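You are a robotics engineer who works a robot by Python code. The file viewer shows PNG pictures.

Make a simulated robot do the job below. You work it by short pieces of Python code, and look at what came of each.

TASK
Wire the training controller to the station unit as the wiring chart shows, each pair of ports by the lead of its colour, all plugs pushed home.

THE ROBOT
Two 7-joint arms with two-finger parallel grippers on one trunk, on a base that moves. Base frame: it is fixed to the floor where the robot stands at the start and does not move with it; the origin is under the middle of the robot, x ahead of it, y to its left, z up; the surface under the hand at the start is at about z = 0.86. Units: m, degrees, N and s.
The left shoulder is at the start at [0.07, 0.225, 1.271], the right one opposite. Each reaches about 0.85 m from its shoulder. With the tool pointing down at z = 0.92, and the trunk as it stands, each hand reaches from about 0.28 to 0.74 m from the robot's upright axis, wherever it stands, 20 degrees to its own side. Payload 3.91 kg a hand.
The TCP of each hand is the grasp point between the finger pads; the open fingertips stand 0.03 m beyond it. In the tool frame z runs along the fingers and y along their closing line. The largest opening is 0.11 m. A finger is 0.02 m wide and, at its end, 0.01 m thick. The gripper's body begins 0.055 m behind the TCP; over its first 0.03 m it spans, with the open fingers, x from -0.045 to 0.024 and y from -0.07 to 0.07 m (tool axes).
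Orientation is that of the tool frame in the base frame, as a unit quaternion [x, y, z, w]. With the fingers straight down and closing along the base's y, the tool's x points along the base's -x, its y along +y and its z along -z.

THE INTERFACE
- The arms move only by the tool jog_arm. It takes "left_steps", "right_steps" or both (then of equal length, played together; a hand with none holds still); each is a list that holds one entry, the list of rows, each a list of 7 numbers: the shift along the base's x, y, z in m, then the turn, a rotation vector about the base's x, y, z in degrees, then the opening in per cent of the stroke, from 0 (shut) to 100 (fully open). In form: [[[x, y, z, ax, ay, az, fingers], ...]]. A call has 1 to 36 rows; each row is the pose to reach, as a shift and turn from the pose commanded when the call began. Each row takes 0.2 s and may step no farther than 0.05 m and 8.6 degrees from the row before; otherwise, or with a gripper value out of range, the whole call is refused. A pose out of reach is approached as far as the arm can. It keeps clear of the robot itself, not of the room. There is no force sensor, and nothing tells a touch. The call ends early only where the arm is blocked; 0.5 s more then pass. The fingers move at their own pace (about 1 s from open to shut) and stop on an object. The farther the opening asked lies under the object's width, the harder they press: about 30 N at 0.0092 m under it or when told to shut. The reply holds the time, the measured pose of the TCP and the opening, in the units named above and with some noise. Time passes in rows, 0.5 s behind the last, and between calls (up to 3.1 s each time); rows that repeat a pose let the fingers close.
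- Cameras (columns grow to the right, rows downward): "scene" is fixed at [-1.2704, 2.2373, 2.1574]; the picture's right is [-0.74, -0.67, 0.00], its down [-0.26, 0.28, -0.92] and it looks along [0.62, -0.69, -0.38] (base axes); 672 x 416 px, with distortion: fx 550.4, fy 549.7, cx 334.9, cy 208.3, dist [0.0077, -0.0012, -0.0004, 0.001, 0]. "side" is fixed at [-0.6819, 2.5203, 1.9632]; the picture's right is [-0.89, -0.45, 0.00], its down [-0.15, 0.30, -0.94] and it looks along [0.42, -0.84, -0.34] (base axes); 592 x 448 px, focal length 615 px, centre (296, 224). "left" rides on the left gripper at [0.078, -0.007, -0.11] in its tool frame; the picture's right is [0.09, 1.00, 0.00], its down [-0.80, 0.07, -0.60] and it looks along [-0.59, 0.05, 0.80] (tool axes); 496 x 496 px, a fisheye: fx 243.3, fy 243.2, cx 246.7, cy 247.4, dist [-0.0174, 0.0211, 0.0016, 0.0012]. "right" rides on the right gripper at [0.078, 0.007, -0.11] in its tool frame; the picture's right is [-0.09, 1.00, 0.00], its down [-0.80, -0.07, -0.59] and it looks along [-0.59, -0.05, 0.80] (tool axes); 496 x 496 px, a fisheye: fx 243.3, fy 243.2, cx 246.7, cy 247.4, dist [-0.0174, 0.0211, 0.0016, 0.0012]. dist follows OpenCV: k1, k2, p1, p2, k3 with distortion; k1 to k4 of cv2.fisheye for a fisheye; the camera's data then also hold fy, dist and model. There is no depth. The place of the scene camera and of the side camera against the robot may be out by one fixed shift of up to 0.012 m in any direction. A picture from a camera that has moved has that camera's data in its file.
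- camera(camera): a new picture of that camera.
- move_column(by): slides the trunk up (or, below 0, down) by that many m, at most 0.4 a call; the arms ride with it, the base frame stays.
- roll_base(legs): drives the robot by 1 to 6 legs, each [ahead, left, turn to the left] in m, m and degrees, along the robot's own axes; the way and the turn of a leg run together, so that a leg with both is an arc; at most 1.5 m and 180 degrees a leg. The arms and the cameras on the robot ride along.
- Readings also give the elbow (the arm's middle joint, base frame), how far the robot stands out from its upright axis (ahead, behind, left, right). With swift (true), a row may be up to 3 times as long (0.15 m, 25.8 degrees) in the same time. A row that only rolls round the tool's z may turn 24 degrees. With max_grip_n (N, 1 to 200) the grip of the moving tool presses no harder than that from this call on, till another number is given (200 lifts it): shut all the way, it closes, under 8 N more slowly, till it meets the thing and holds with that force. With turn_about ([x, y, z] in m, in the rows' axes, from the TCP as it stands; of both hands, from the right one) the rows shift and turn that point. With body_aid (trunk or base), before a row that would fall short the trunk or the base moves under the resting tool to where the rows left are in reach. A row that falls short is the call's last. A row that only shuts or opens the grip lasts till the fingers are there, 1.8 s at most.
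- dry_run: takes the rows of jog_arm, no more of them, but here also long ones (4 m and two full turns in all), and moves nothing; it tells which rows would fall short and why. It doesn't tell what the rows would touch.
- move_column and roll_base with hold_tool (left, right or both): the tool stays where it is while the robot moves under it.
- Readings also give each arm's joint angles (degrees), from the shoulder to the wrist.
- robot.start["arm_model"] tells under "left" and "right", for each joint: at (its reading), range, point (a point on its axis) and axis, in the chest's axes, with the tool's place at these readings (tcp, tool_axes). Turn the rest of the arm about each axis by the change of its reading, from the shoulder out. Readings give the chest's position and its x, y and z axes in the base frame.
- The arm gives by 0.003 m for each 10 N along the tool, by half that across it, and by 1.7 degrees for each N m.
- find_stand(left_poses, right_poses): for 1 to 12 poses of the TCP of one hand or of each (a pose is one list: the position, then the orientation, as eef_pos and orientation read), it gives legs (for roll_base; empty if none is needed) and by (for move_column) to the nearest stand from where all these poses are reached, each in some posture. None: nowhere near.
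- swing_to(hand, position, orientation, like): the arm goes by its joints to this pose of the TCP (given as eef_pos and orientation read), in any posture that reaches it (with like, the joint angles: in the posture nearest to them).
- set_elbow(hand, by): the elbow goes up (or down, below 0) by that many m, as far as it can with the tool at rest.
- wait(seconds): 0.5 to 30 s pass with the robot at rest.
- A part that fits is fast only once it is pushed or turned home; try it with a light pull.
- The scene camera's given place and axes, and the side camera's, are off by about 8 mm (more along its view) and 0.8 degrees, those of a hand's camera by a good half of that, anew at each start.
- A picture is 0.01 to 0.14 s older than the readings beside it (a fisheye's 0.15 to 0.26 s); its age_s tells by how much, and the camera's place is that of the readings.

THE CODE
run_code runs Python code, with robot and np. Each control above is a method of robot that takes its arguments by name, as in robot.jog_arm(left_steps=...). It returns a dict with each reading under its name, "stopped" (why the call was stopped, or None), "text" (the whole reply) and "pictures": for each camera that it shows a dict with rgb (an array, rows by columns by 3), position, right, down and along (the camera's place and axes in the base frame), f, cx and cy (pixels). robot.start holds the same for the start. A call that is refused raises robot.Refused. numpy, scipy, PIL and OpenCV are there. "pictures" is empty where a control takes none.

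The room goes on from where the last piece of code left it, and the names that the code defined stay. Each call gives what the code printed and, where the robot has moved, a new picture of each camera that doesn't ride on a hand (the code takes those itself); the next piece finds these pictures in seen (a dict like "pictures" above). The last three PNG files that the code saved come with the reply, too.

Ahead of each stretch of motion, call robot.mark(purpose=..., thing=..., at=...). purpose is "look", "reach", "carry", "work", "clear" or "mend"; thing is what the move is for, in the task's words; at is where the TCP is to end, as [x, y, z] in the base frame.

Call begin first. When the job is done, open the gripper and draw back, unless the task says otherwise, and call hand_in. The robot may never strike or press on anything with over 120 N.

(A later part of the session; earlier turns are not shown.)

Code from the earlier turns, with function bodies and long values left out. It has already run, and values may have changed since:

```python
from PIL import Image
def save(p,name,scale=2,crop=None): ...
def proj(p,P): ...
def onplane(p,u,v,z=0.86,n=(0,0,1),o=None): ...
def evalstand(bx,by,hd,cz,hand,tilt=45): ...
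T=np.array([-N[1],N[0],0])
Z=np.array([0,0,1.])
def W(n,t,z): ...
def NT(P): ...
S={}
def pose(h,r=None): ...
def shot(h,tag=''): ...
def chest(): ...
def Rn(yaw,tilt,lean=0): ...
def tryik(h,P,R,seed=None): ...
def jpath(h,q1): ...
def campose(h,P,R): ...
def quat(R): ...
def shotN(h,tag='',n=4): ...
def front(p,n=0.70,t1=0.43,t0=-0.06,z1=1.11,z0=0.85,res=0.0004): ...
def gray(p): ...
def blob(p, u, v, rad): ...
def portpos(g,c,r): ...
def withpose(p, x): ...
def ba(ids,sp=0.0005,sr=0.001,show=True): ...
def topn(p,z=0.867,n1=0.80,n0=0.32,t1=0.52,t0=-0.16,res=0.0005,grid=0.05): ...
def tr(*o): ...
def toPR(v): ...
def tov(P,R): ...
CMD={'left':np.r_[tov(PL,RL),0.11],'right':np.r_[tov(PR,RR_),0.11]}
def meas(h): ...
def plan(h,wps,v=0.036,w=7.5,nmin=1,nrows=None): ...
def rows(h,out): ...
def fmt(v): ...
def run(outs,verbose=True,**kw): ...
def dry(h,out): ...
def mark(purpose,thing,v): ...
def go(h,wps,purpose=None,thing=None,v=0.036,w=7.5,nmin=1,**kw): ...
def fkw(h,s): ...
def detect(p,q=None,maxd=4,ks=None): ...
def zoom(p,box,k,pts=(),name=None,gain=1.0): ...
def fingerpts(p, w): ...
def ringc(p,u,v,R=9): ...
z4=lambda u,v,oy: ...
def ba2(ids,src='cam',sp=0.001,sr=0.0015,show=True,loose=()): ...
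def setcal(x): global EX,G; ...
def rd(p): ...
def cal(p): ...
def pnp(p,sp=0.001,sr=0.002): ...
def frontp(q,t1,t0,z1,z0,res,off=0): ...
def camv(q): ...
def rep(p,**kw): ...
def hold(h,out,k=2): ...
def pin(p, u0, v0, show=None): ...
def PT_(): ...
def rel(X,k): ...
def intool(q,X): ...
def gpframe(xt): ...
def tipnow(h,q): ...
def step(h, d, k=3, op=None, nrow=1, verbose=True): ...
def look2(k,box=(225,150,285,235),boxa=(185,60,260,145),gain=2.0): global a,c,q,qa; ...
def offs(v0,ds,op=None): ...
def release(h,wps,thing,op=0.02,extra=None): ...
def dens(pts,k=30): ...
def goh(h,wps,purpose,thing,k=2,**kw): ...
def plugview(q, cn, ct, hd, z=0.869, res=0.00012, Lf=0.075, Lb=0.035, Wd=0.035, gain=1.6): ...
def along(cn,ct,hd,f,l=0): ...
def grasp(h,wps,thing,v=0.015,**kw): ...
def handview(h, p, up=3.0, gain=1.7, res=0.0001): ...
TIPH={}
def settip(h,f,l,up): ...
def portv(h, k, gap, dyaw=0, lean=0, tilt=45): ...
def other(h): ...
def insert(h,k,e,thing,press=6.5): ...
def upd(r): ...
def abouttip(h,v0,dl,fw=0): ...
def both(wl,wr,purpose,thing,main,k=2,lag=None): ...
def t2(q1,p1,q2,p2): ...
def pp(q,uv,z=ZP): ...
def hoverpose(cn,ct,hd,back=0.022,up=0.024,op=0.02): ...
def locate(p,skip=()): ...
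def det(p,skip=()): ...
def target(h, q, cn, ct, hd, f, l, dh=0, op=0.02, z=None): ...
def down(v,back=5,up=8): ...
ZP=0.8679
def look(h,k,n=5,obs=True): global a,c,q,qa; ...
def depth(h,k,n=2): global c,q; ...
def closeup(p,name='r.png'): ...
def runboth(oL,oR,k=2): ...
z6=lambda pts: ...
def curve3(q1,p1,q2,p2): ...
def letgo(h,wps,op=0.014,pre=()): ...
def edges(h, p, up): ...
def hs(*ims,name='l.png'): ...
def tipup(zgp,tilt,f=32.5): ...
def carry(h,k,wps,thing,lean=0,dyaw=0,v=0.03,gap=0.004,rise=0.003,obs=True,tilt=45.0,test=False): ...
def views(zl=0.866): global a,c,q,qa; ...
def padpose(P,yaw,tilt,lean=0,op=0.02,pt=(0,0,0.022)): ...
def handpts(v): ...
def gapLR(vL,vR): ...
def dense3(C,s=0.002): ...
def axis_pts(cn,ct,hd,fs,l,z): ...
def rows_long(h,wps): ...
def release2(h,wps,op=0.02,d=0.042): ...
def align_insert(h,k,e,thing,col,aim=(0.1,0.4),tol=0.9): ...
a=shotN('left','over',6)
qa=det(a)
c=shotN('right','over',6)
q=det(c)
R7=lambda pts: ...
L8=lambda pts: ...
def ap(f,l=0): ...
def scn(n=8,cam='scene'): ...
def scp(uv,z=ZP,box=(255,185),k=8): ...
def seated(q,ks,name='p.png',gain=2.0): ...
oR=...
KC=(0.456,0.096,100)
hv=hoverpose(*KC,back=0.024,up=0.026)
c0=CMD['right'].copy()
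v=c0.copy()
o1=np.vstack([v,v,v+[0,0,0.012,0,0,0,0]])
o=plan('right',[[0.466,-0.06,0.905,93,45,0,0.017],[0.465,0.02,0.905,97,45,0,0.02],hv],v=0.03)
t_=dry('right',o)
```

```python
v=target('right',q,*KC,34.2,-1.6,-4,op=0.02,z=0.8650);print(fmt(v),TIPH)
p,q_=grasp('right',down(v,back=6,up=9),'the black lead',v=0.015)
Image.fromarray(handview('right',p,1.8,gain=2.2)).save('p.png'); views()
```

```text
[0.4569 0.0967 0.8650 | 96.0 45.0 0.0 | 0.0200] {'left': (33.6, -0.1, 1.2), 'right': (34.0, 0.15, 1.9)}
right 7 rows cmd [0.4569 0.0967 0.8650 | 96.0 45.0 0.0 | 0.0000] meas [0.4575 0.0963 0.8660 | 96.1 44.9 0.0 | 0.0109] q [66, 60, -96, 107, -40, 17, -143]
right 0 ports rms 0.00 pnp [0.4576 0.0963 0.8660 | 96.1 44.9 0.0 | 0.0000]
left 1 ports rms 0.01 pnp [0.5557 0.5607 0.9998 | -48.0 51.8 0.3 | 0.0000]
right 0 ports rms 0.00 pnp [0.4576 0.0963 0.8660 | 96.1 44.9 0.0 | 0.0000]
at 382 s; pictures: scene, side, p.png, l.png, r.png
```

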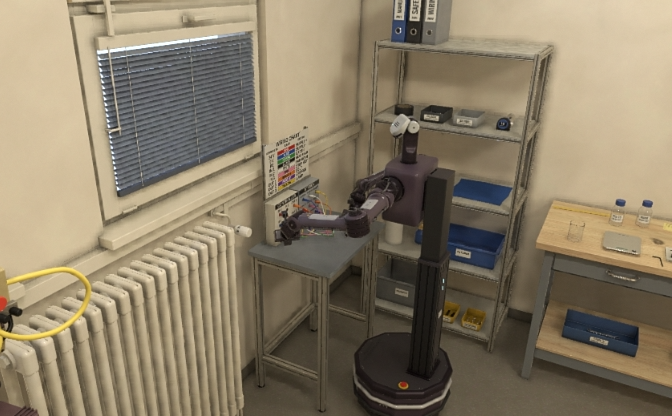

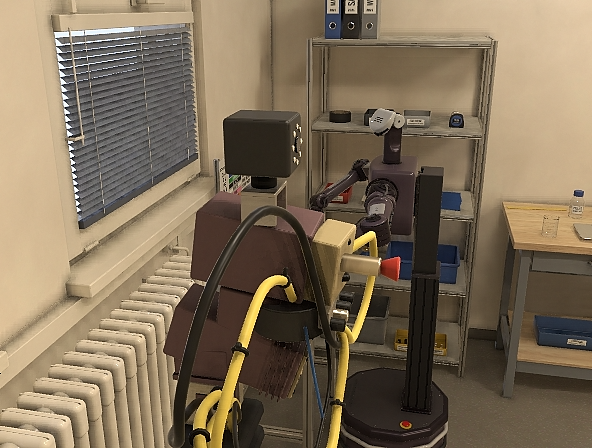

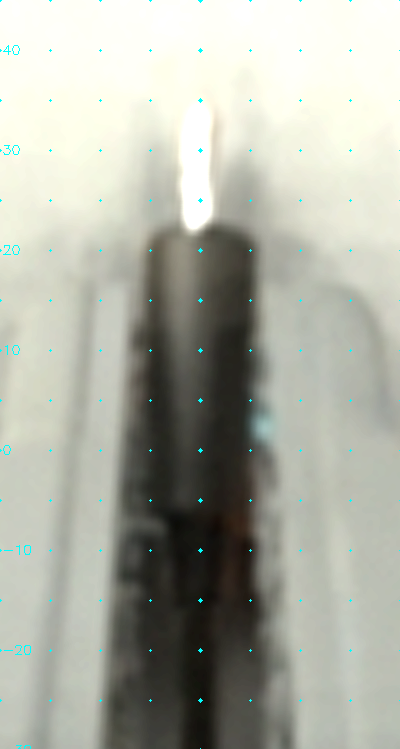

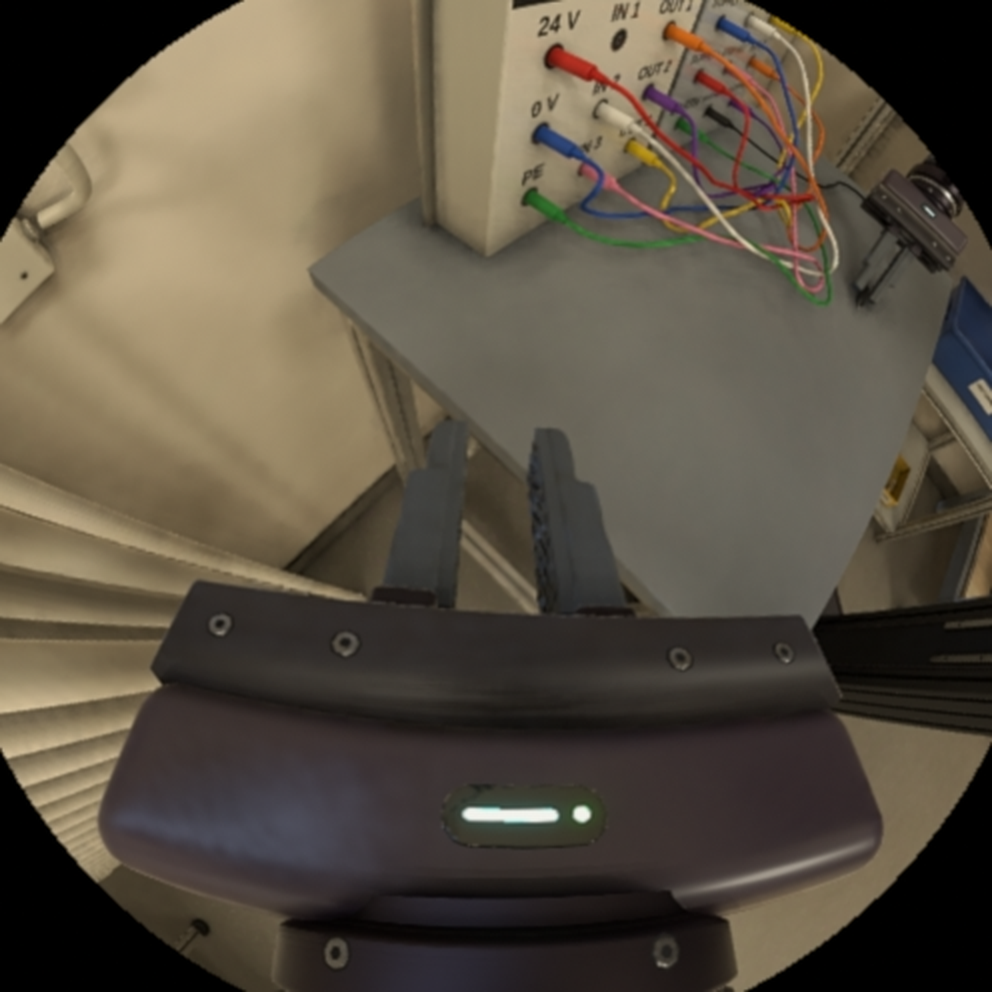

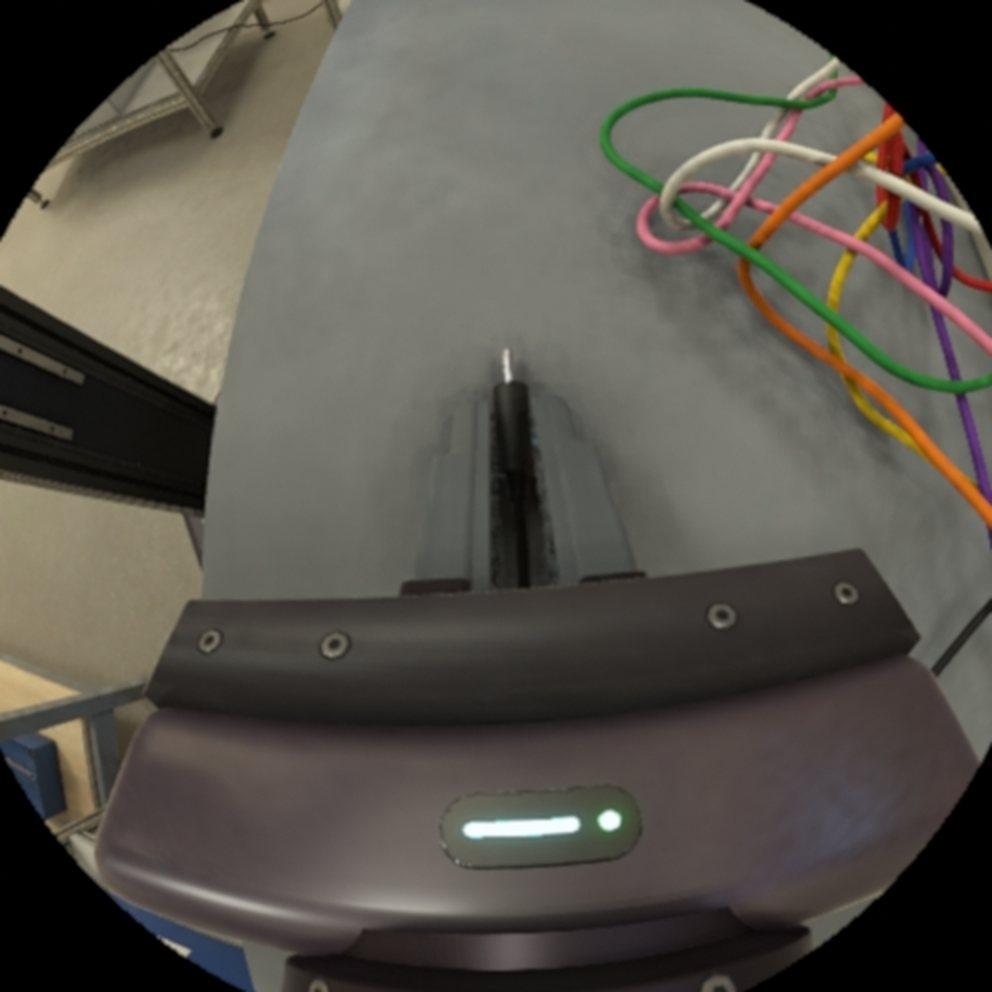

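```python
settip('right',34.6,0.05,1.9)
wl=[[0.462,0.096,0.915,93,45,0,0],[0.492,0.100,1.010,72,45,0,0],[0.555,0.150,1.062,40,45,2,0],[0.605,0.255,1.058,10,45,5,0]]
oR=plan('right',wl,v=0.03,w=7.5)
for ln in (0,5,10):
    pv=portv('right',(1,2),0.004,lean=ln)
    t_=dry('right',np.vstack([oR,pv,offs(pv,[(15,0,0),(34,0,0)])]));print(len(oR),ln,t_[:200],fmt(pv),round(gapLR(CMD['left'],pv),3))
    qq=S['right_joint angles']
    for v in [oR[5],oR[10],oR[-1],offs(pv,[(25,0,0)])[0]]: qq=tryik('right',*toPR(v),seed=qq)
print(NT(np.array(S['left_elbow'])))
```

```text
16 0 every row is in reach [0.6727 0.2939 1.0248 | 0.7 45.0 0.0 | 0.0000] 0.187
right [  68   69  -76  126  -46    4 -109] err 0.0000 margin 18 elbow [ 0.25 -0.31  1.23]
right [ 83  49 -81 124 -57 -26 -61] err 0.0000 margin 20 elbow [ 0.34 -0.25  1.25]
right [ 105   11 -103  103  -66  -32   -8] err 0.0000 margin 18 elbow [ 0.42 -0.08  1.34]
right [ 86  -5 -88  65 -70 -46 -30] err 0.0000 margin 14 elbow [0.43 0.   1.25]
16 5 every row is in reach [0.6727 0.2940 1.0248 | 0.7 45.0 5.0 | 0.0000] 0.191
right [  68   69  -76  126  -46    4 -109] err 0.0000 margin 18 elbow [ 0.25 -0.31  1.23]
right [ 83  49 -81 124 -57 -26 -61] err 0.0000 margin 20 elbow [ 0.34 -0.25  1.25]
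right [ 105   11 -103  103  -66  -32   -8] err 0.0000 margin 18 elbow [ 0.42 -0.08  1.34]
right [ 85  -1 -87  70 -66 -45 -30] err 0.0000 margin 18 elbow [ 0.43 -0.02  1.24]
16 10 every row is in reach [0.6727 0.2942 1.0248 | 0.7 45.0 10.0 | 0.0000] 0.195
right [  68   69  -76  126  -46    4 -109] err 0.0000 margin 18 elbow [ 0.25 -0.31  1.23]
right [ 83  49 -81 124 -57 -26 -61] err 0.0000 margin 20 elbow [ 0.34 -0.25  1.25]
right [ 105   11 -103  103  -66  -32   -8] err 0.0000 margin 18 elbow [ 0.42 -0.08  1.34]
right [ 83   3 -86  74 -61 -45 -30] err 0.0000 margin 23 elbow [ 0.43 -0.04  1.24]
[0.11379888 0.71046436 1.2541    ]
at 382 s; pictures: scene, side
```

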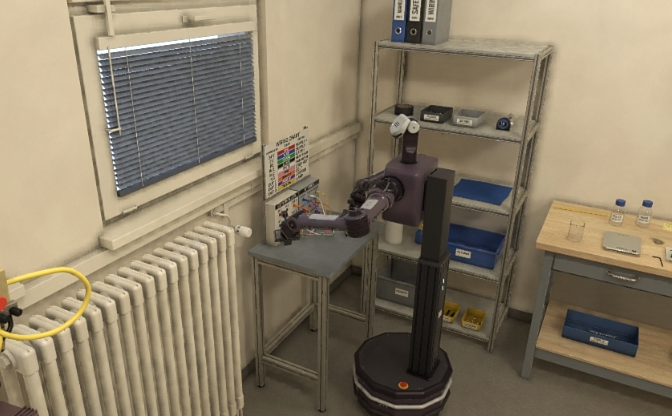

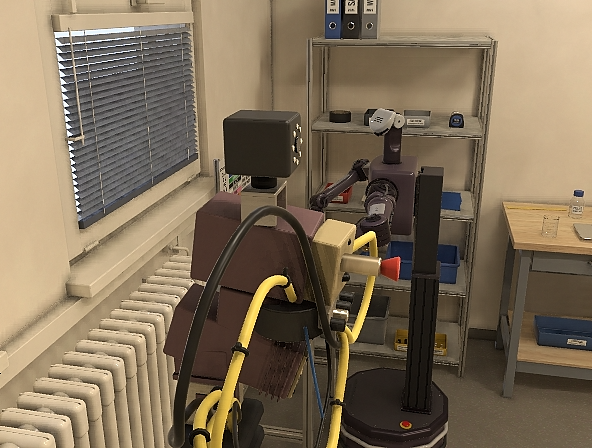

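```python
mark('carry','the black lead',oR[-1]); run({'right':hold('right',oR,2)}); views()
zoom(a,(320,0,496,176),6,name='p.png',gain=1.5)
```

```text
right 18 rows cmd [0.6050 0.2550 1.0580 | 10.0 45.0 5.0 | 0.0000] meas [0.6056 0.2546 1.0568 | 9.9 45.0 5.0 | 0.0109] q [91, 14, -89, 103, -75, -41, -15]
left 1 ports rms 0.01 pnp [0.5559 0.5606 0.9997 | -48.0 51.8 0.4 | 0.0000]
right 1 ports rms 0.00 pnp [0.6055 0.2549 1.0569 | 10.0 45.0 5.0 | 0.0000]
at 386 s; pictures: scene, side, l.png, r.png, p.png
```

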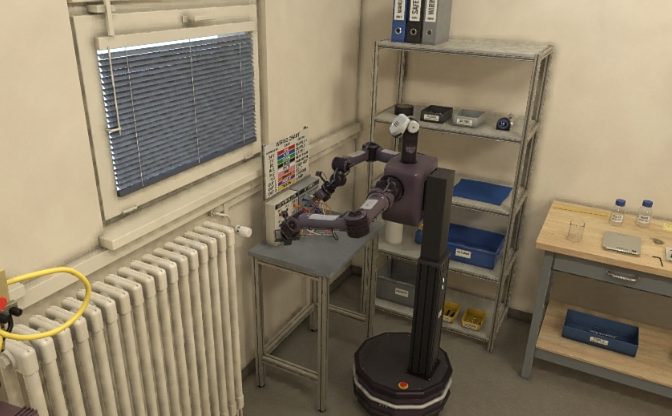

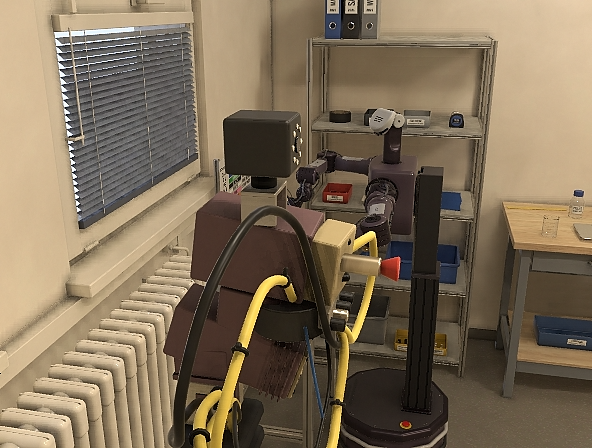

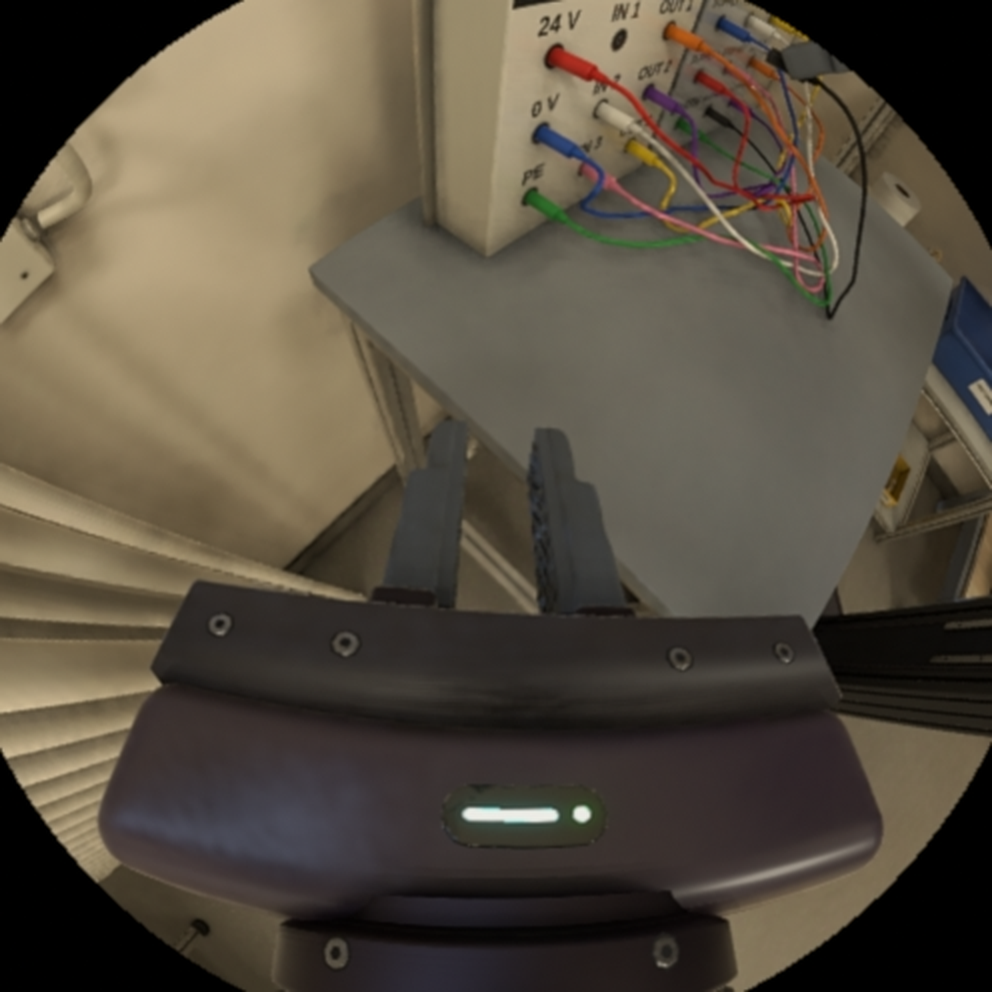

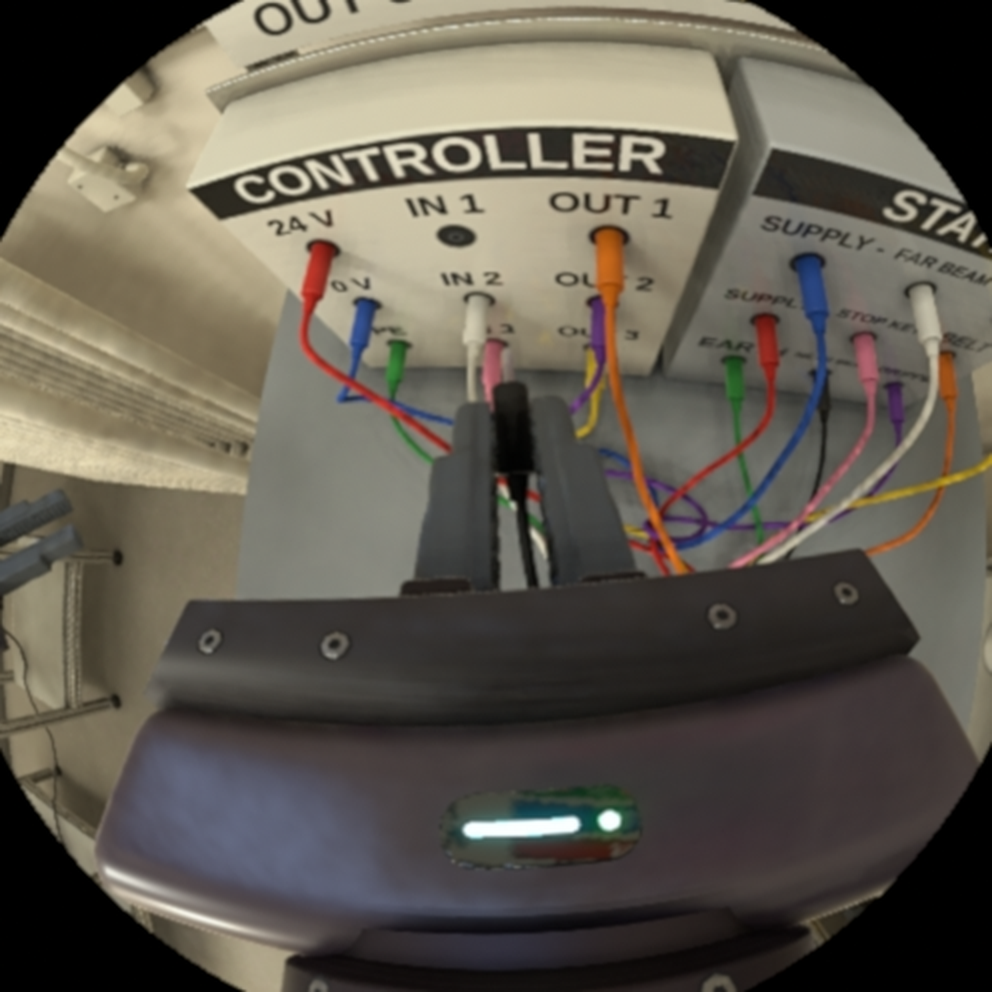

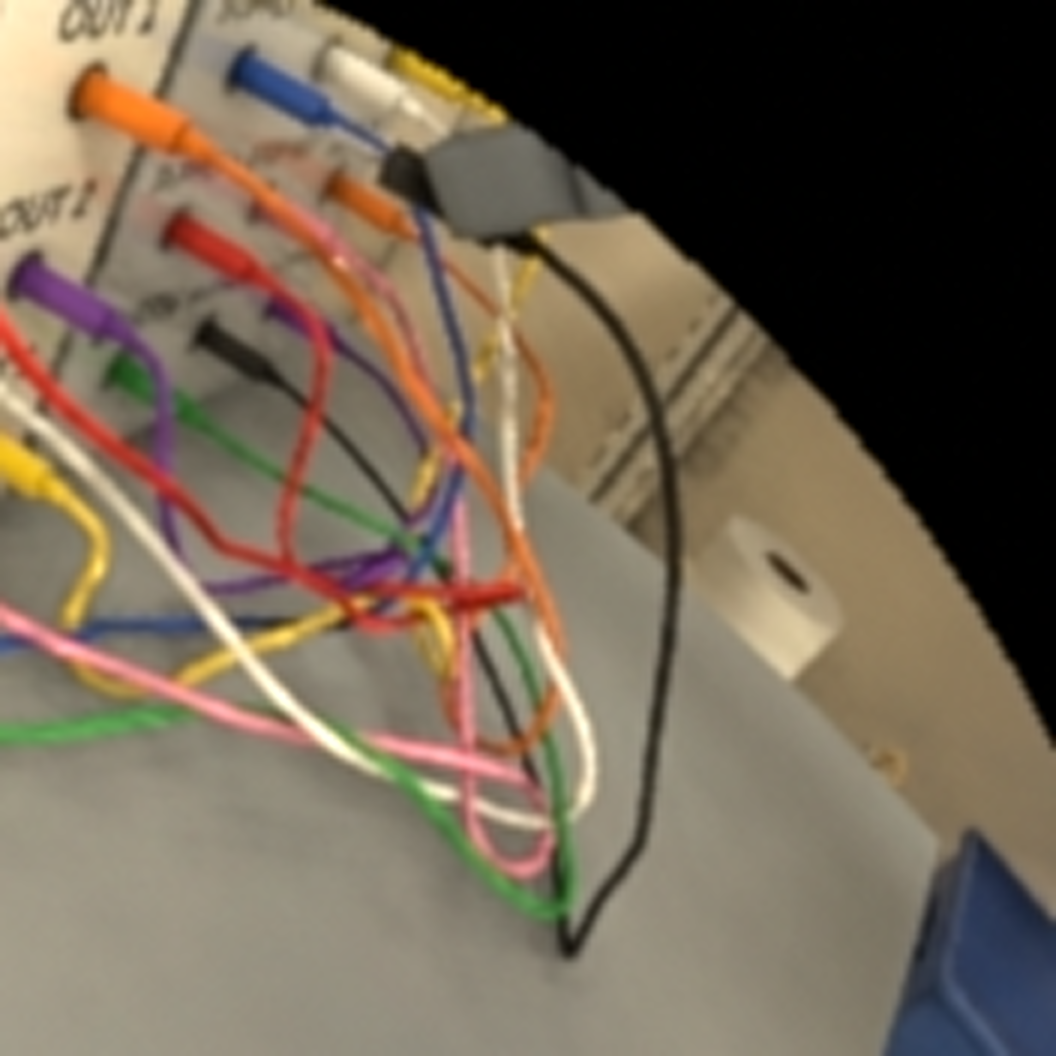

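```python
Image.fromarray(handview('right',c,1.9,gain=1.8)).save('p.png')
e=carry('right',(1,2),[[0.635,0.285,1.040,3,45,6,0]],'the black lead',lean=6,v=0.018)
q1=det(c);print('with IN1 itself',rel(tipnow('right',q1),(1,2)))
save(a,'l.png')
```

```text
7 every row is in reach
right 9 rows cmd [0.6727 0.2941 1.0248 | 0.7 45.0 6.0 | 0.0000] meas [0.6742 0.2951 1.0242 | 0.7 44.9 5.7 | 0.0109] q [92, 0, -95, 78, -68, -40, -17]
tip [-2.56  0.93 -0.68] [0.6741 0.2950 1.0241 | 0.7 44.9 5.8 | 0.0000] 0 ports rms 0.00
obs box 263 0 0 ports rms 0.00 1 mm up = px [ 1.7 -6.2]
right 0 ports rms 0.00 pnp [0.6741 0.2950 1.0241 | 0.7 44.9 5.8 | 0.0000]
with IN1 itself [-2.56  0.93 -0.68]
at 388 s; pictures: scene, side, p.png, r.png, l.png
```

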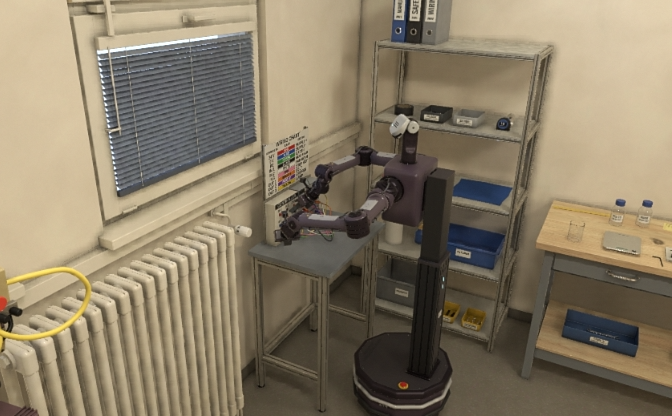

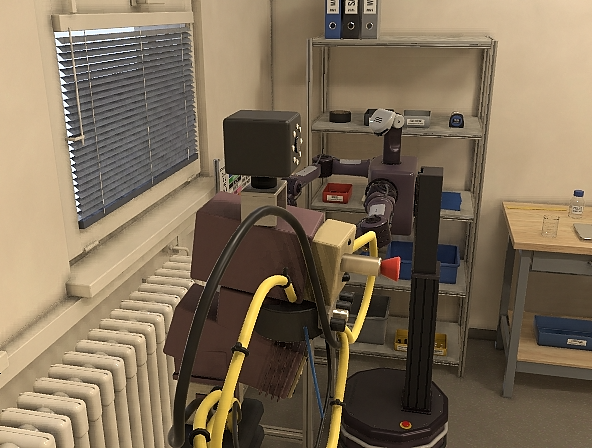

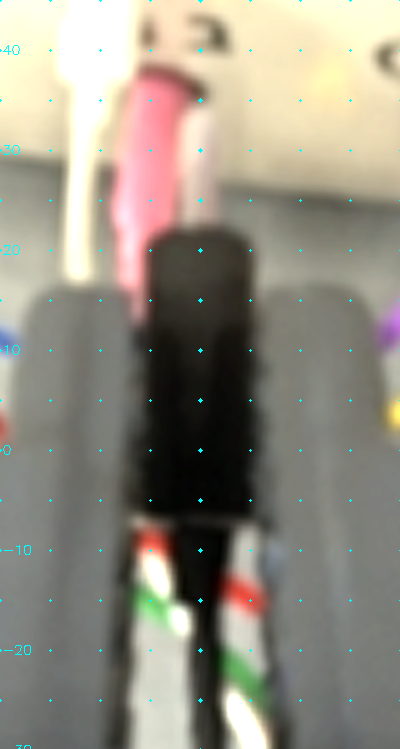

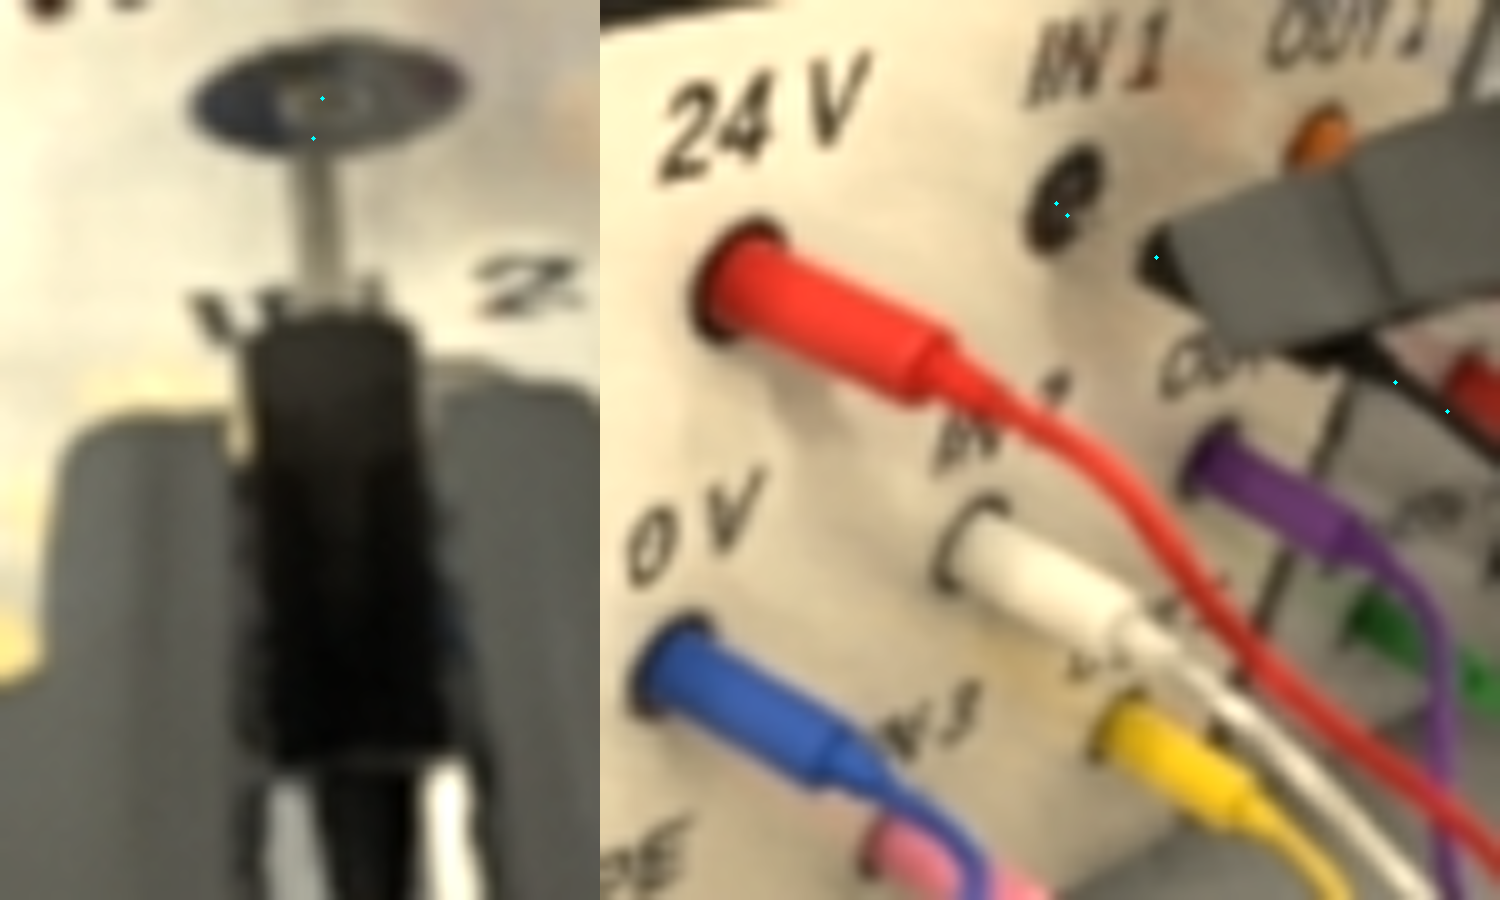

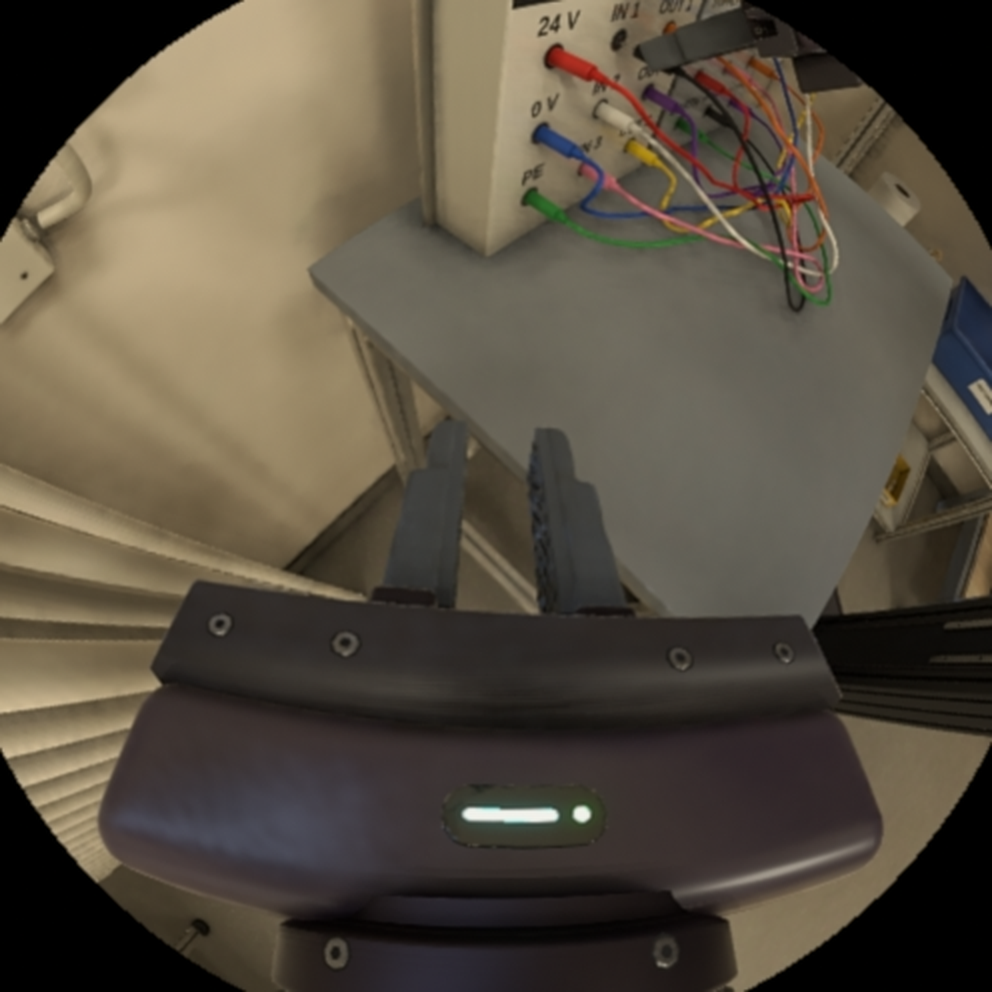

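```python
o=offs(CMD['right'],[(0.6,-1.2,0.8)]);mark('work','the black lead',offs(o[0],[(16.3,0,0)])[0]);run({'right':hold('right',o,2)})
e=look('right',(1,2),n=6)
```

```text
right 3 rows cmd [0.6733 0.2929 1.0256 | 0.7 45.0 6.0 | 0.0000] meas [0.6729 0.2926 1.0267 | 0.7 44.9 5.7 | 0.0109] q [92, 1, -95, 78, -68, -40, -17]
tip [-3.81 -1.54  1.82] [0.6729 0.2925 1.0266 | 0.7 44.9 5.8 | 0.0000] 0 ports rms 0.00
obs box 263 0 0 ports rms 0.00 1 mm up = px [ 1.7 -6.2]
at 388 s; pictures: scene, side, r.png
```

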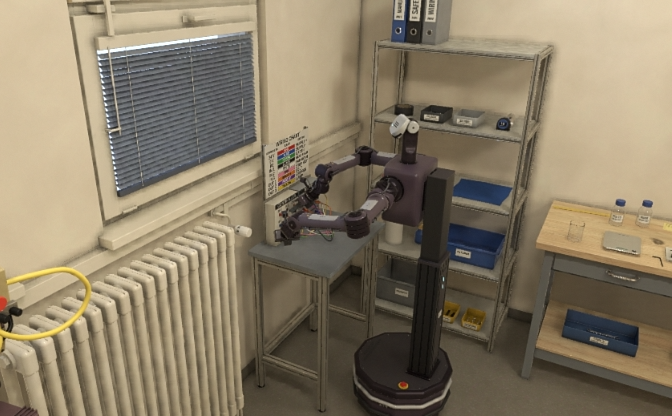

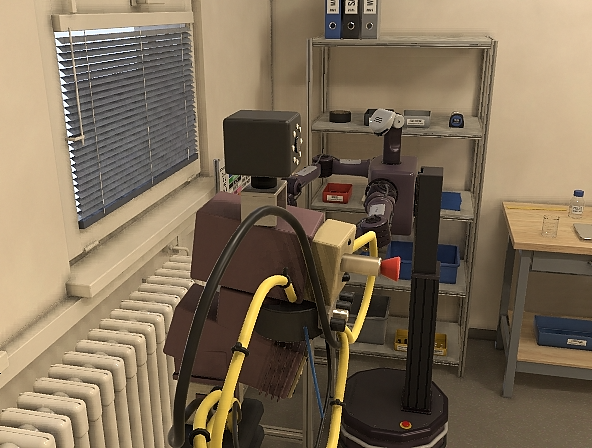

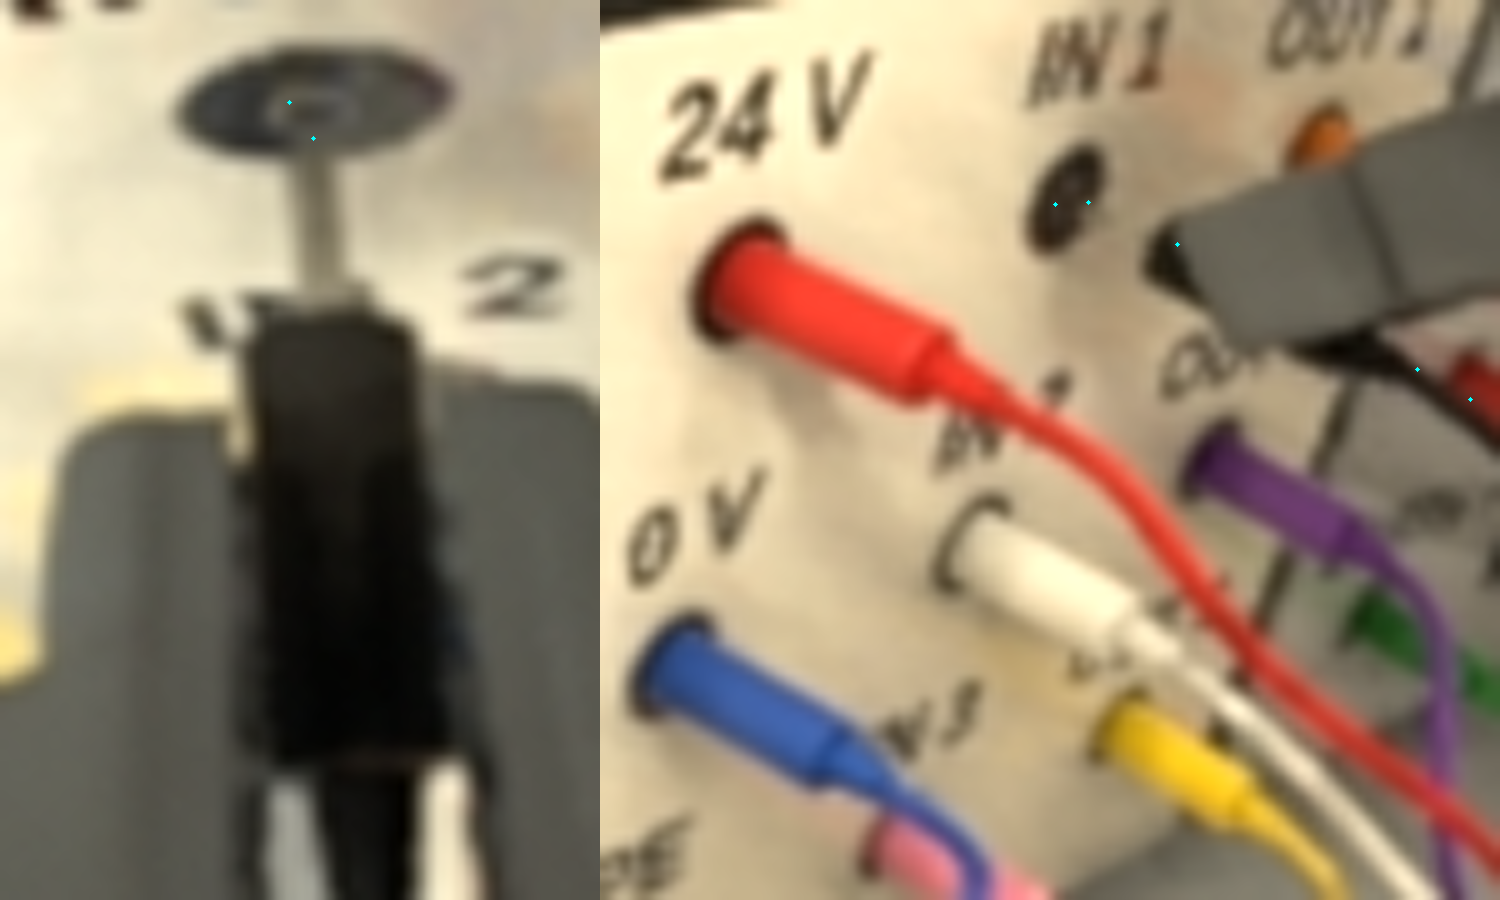

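```python
a=shotN('left','obs',16);c=shotN('right','ins',10)
a['obs']={(1,2):np.array([263+(1065-600+.5)/10-.5,(199+.5)/10-.5])};qa=pnp(a,0.002,0.003)
q=locate(c,[(1,2)]);u0=int(proj(q,tipnow('right',q))[0])
c['obs']={(1,2):np.array([u0-30+(316+.5)/10-.5,160+(104+.5)/10-.5])};q=pnp(c,0.002,0.003)
Xt=tipnow('right',q);print(rel(Xt,(1,2)))
PN,PT=PT_()
ray_=(Xt-q['position']);ray_/=np.linalg.norm(ray_)
ims=[]
for du in (-1.0,0,1.0):
    e0=rel(Xt,(1,2));X=Xt+ray_*((du+0.3-e0[2])/1000/ray_[2]);print(rel(X,(1,2)))
    pts=[X]+[X-0.0143*PN+0.006*(np.cos(t_)*PT+np.sin(t_)*Z) for t_ in np.linspace(0,2*np.pi,16,endpoint=False)]+[X-0.0435*PN+0.006*(np.cos(t_)*PT+np.sin(t_)*Z) for t_ in np.linspace(0,2*np.pi,16,endpoint=False)]+[X-0.052*PN]
    ims.append(zoom(a,(302,10,352,46),14,proj(qa,pts),gain=1.15))
Image.fromarray(np.vstack(ims)).save('r.png')
```

```text
[-3.51  0.24  2.15]
[-2.15  0.52 -0.7 ]
[-2.62  0.42  0.3 ]
[-3.1   0.32  1.3 ]
at 388 s; pictures: r.png
```

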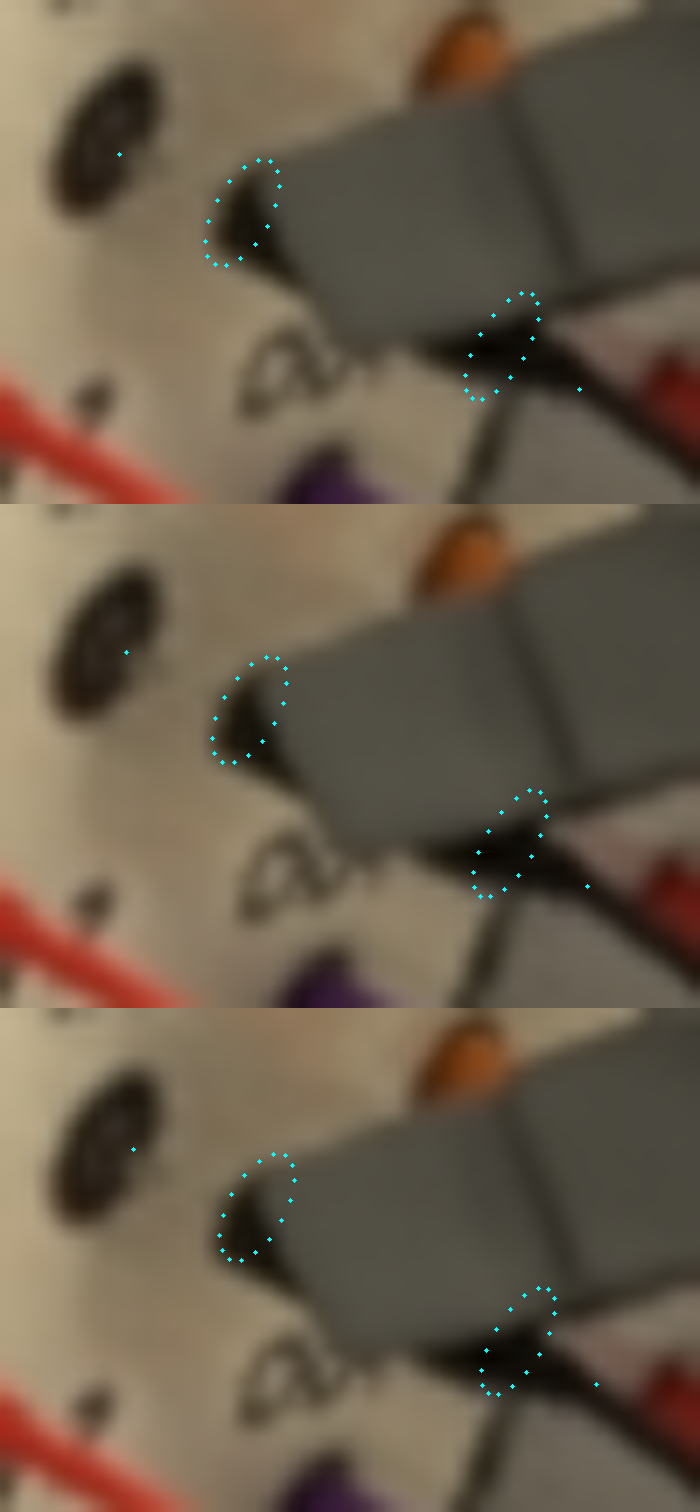

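```python
h='right';k=(1,2);v0=CMD[h].copy()
P=lambda ds:offs(v0,[(2.7+d,-0.3,-0.2) for d in ds])
mark('work','the black lead',P([14.3])[0])
run({h:hold(h,P([-1.2,1.5,4.5,7]),1)});e1=depth(h,k,3);ims=[zoom(c,(215,140,295,250),6,gain=1.3)]
if e1[0]>2.4:
    run({h:hold(h,P([12,17,20.85]),2)});e2=depth(h,k,3);ims.append(zoom(c,(215,140,295,250),6,gain=1.3));c_push=c
    if e2[0]>12.5:
        run({h:hold(h,P([16,12.3]),1)});e3=depth(h,k,6);ims.append(zoom(c,(215,140,295,250),6,gain=1.3))
        seated(q,[(0,2),(1,2),(2,2)],gain=1.3)
hs(*ims,name='r.png')
a=shotN('left','obs',8);save(a,'l.png')
```

```text
right 5 rows cmd [0.6830 0.2927 1.0254 | 0.7 45.0 6.0 | 0.0000] meas [0.6807 0.2946 1.0261 | 0.8 44.7 5.8 | 0.0109] q [92, 0, -95, 76, -66, -39, -19]
  tip [3.99 0.45 1.12] 0 ports rms 0.00 tilt 44.7
right 5 rows cmd [0.6969 0.2929 1.0254 | 0.7 45.0 6.0 | 0.0000] meas [0.6911 0.2924 1.0249 | 0.9 44.3 5.7 | 0.0109] q [92, 0, -96, 73, -65, -37, -22]
  tip [14.4  -1.88 -0.3 ] 0 ports rms 0.00 tilt 44.3
right 3 rows cmd [0.6883 0.2928 1.0254 | 0.7 45.0 6.0 | 0.0000] meas [0.6911 0.2923 1.0247 | 0.7 45.0 5.8 | 0.0109] q [92, 0, -95, 75, -65, -39, -20]
  tip [14.31 -2.03 -0.16] 0 ports rms 0.00 tilt 45.0
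at 391 s; pictures: scene, side, p.png, r.png, l.png
```

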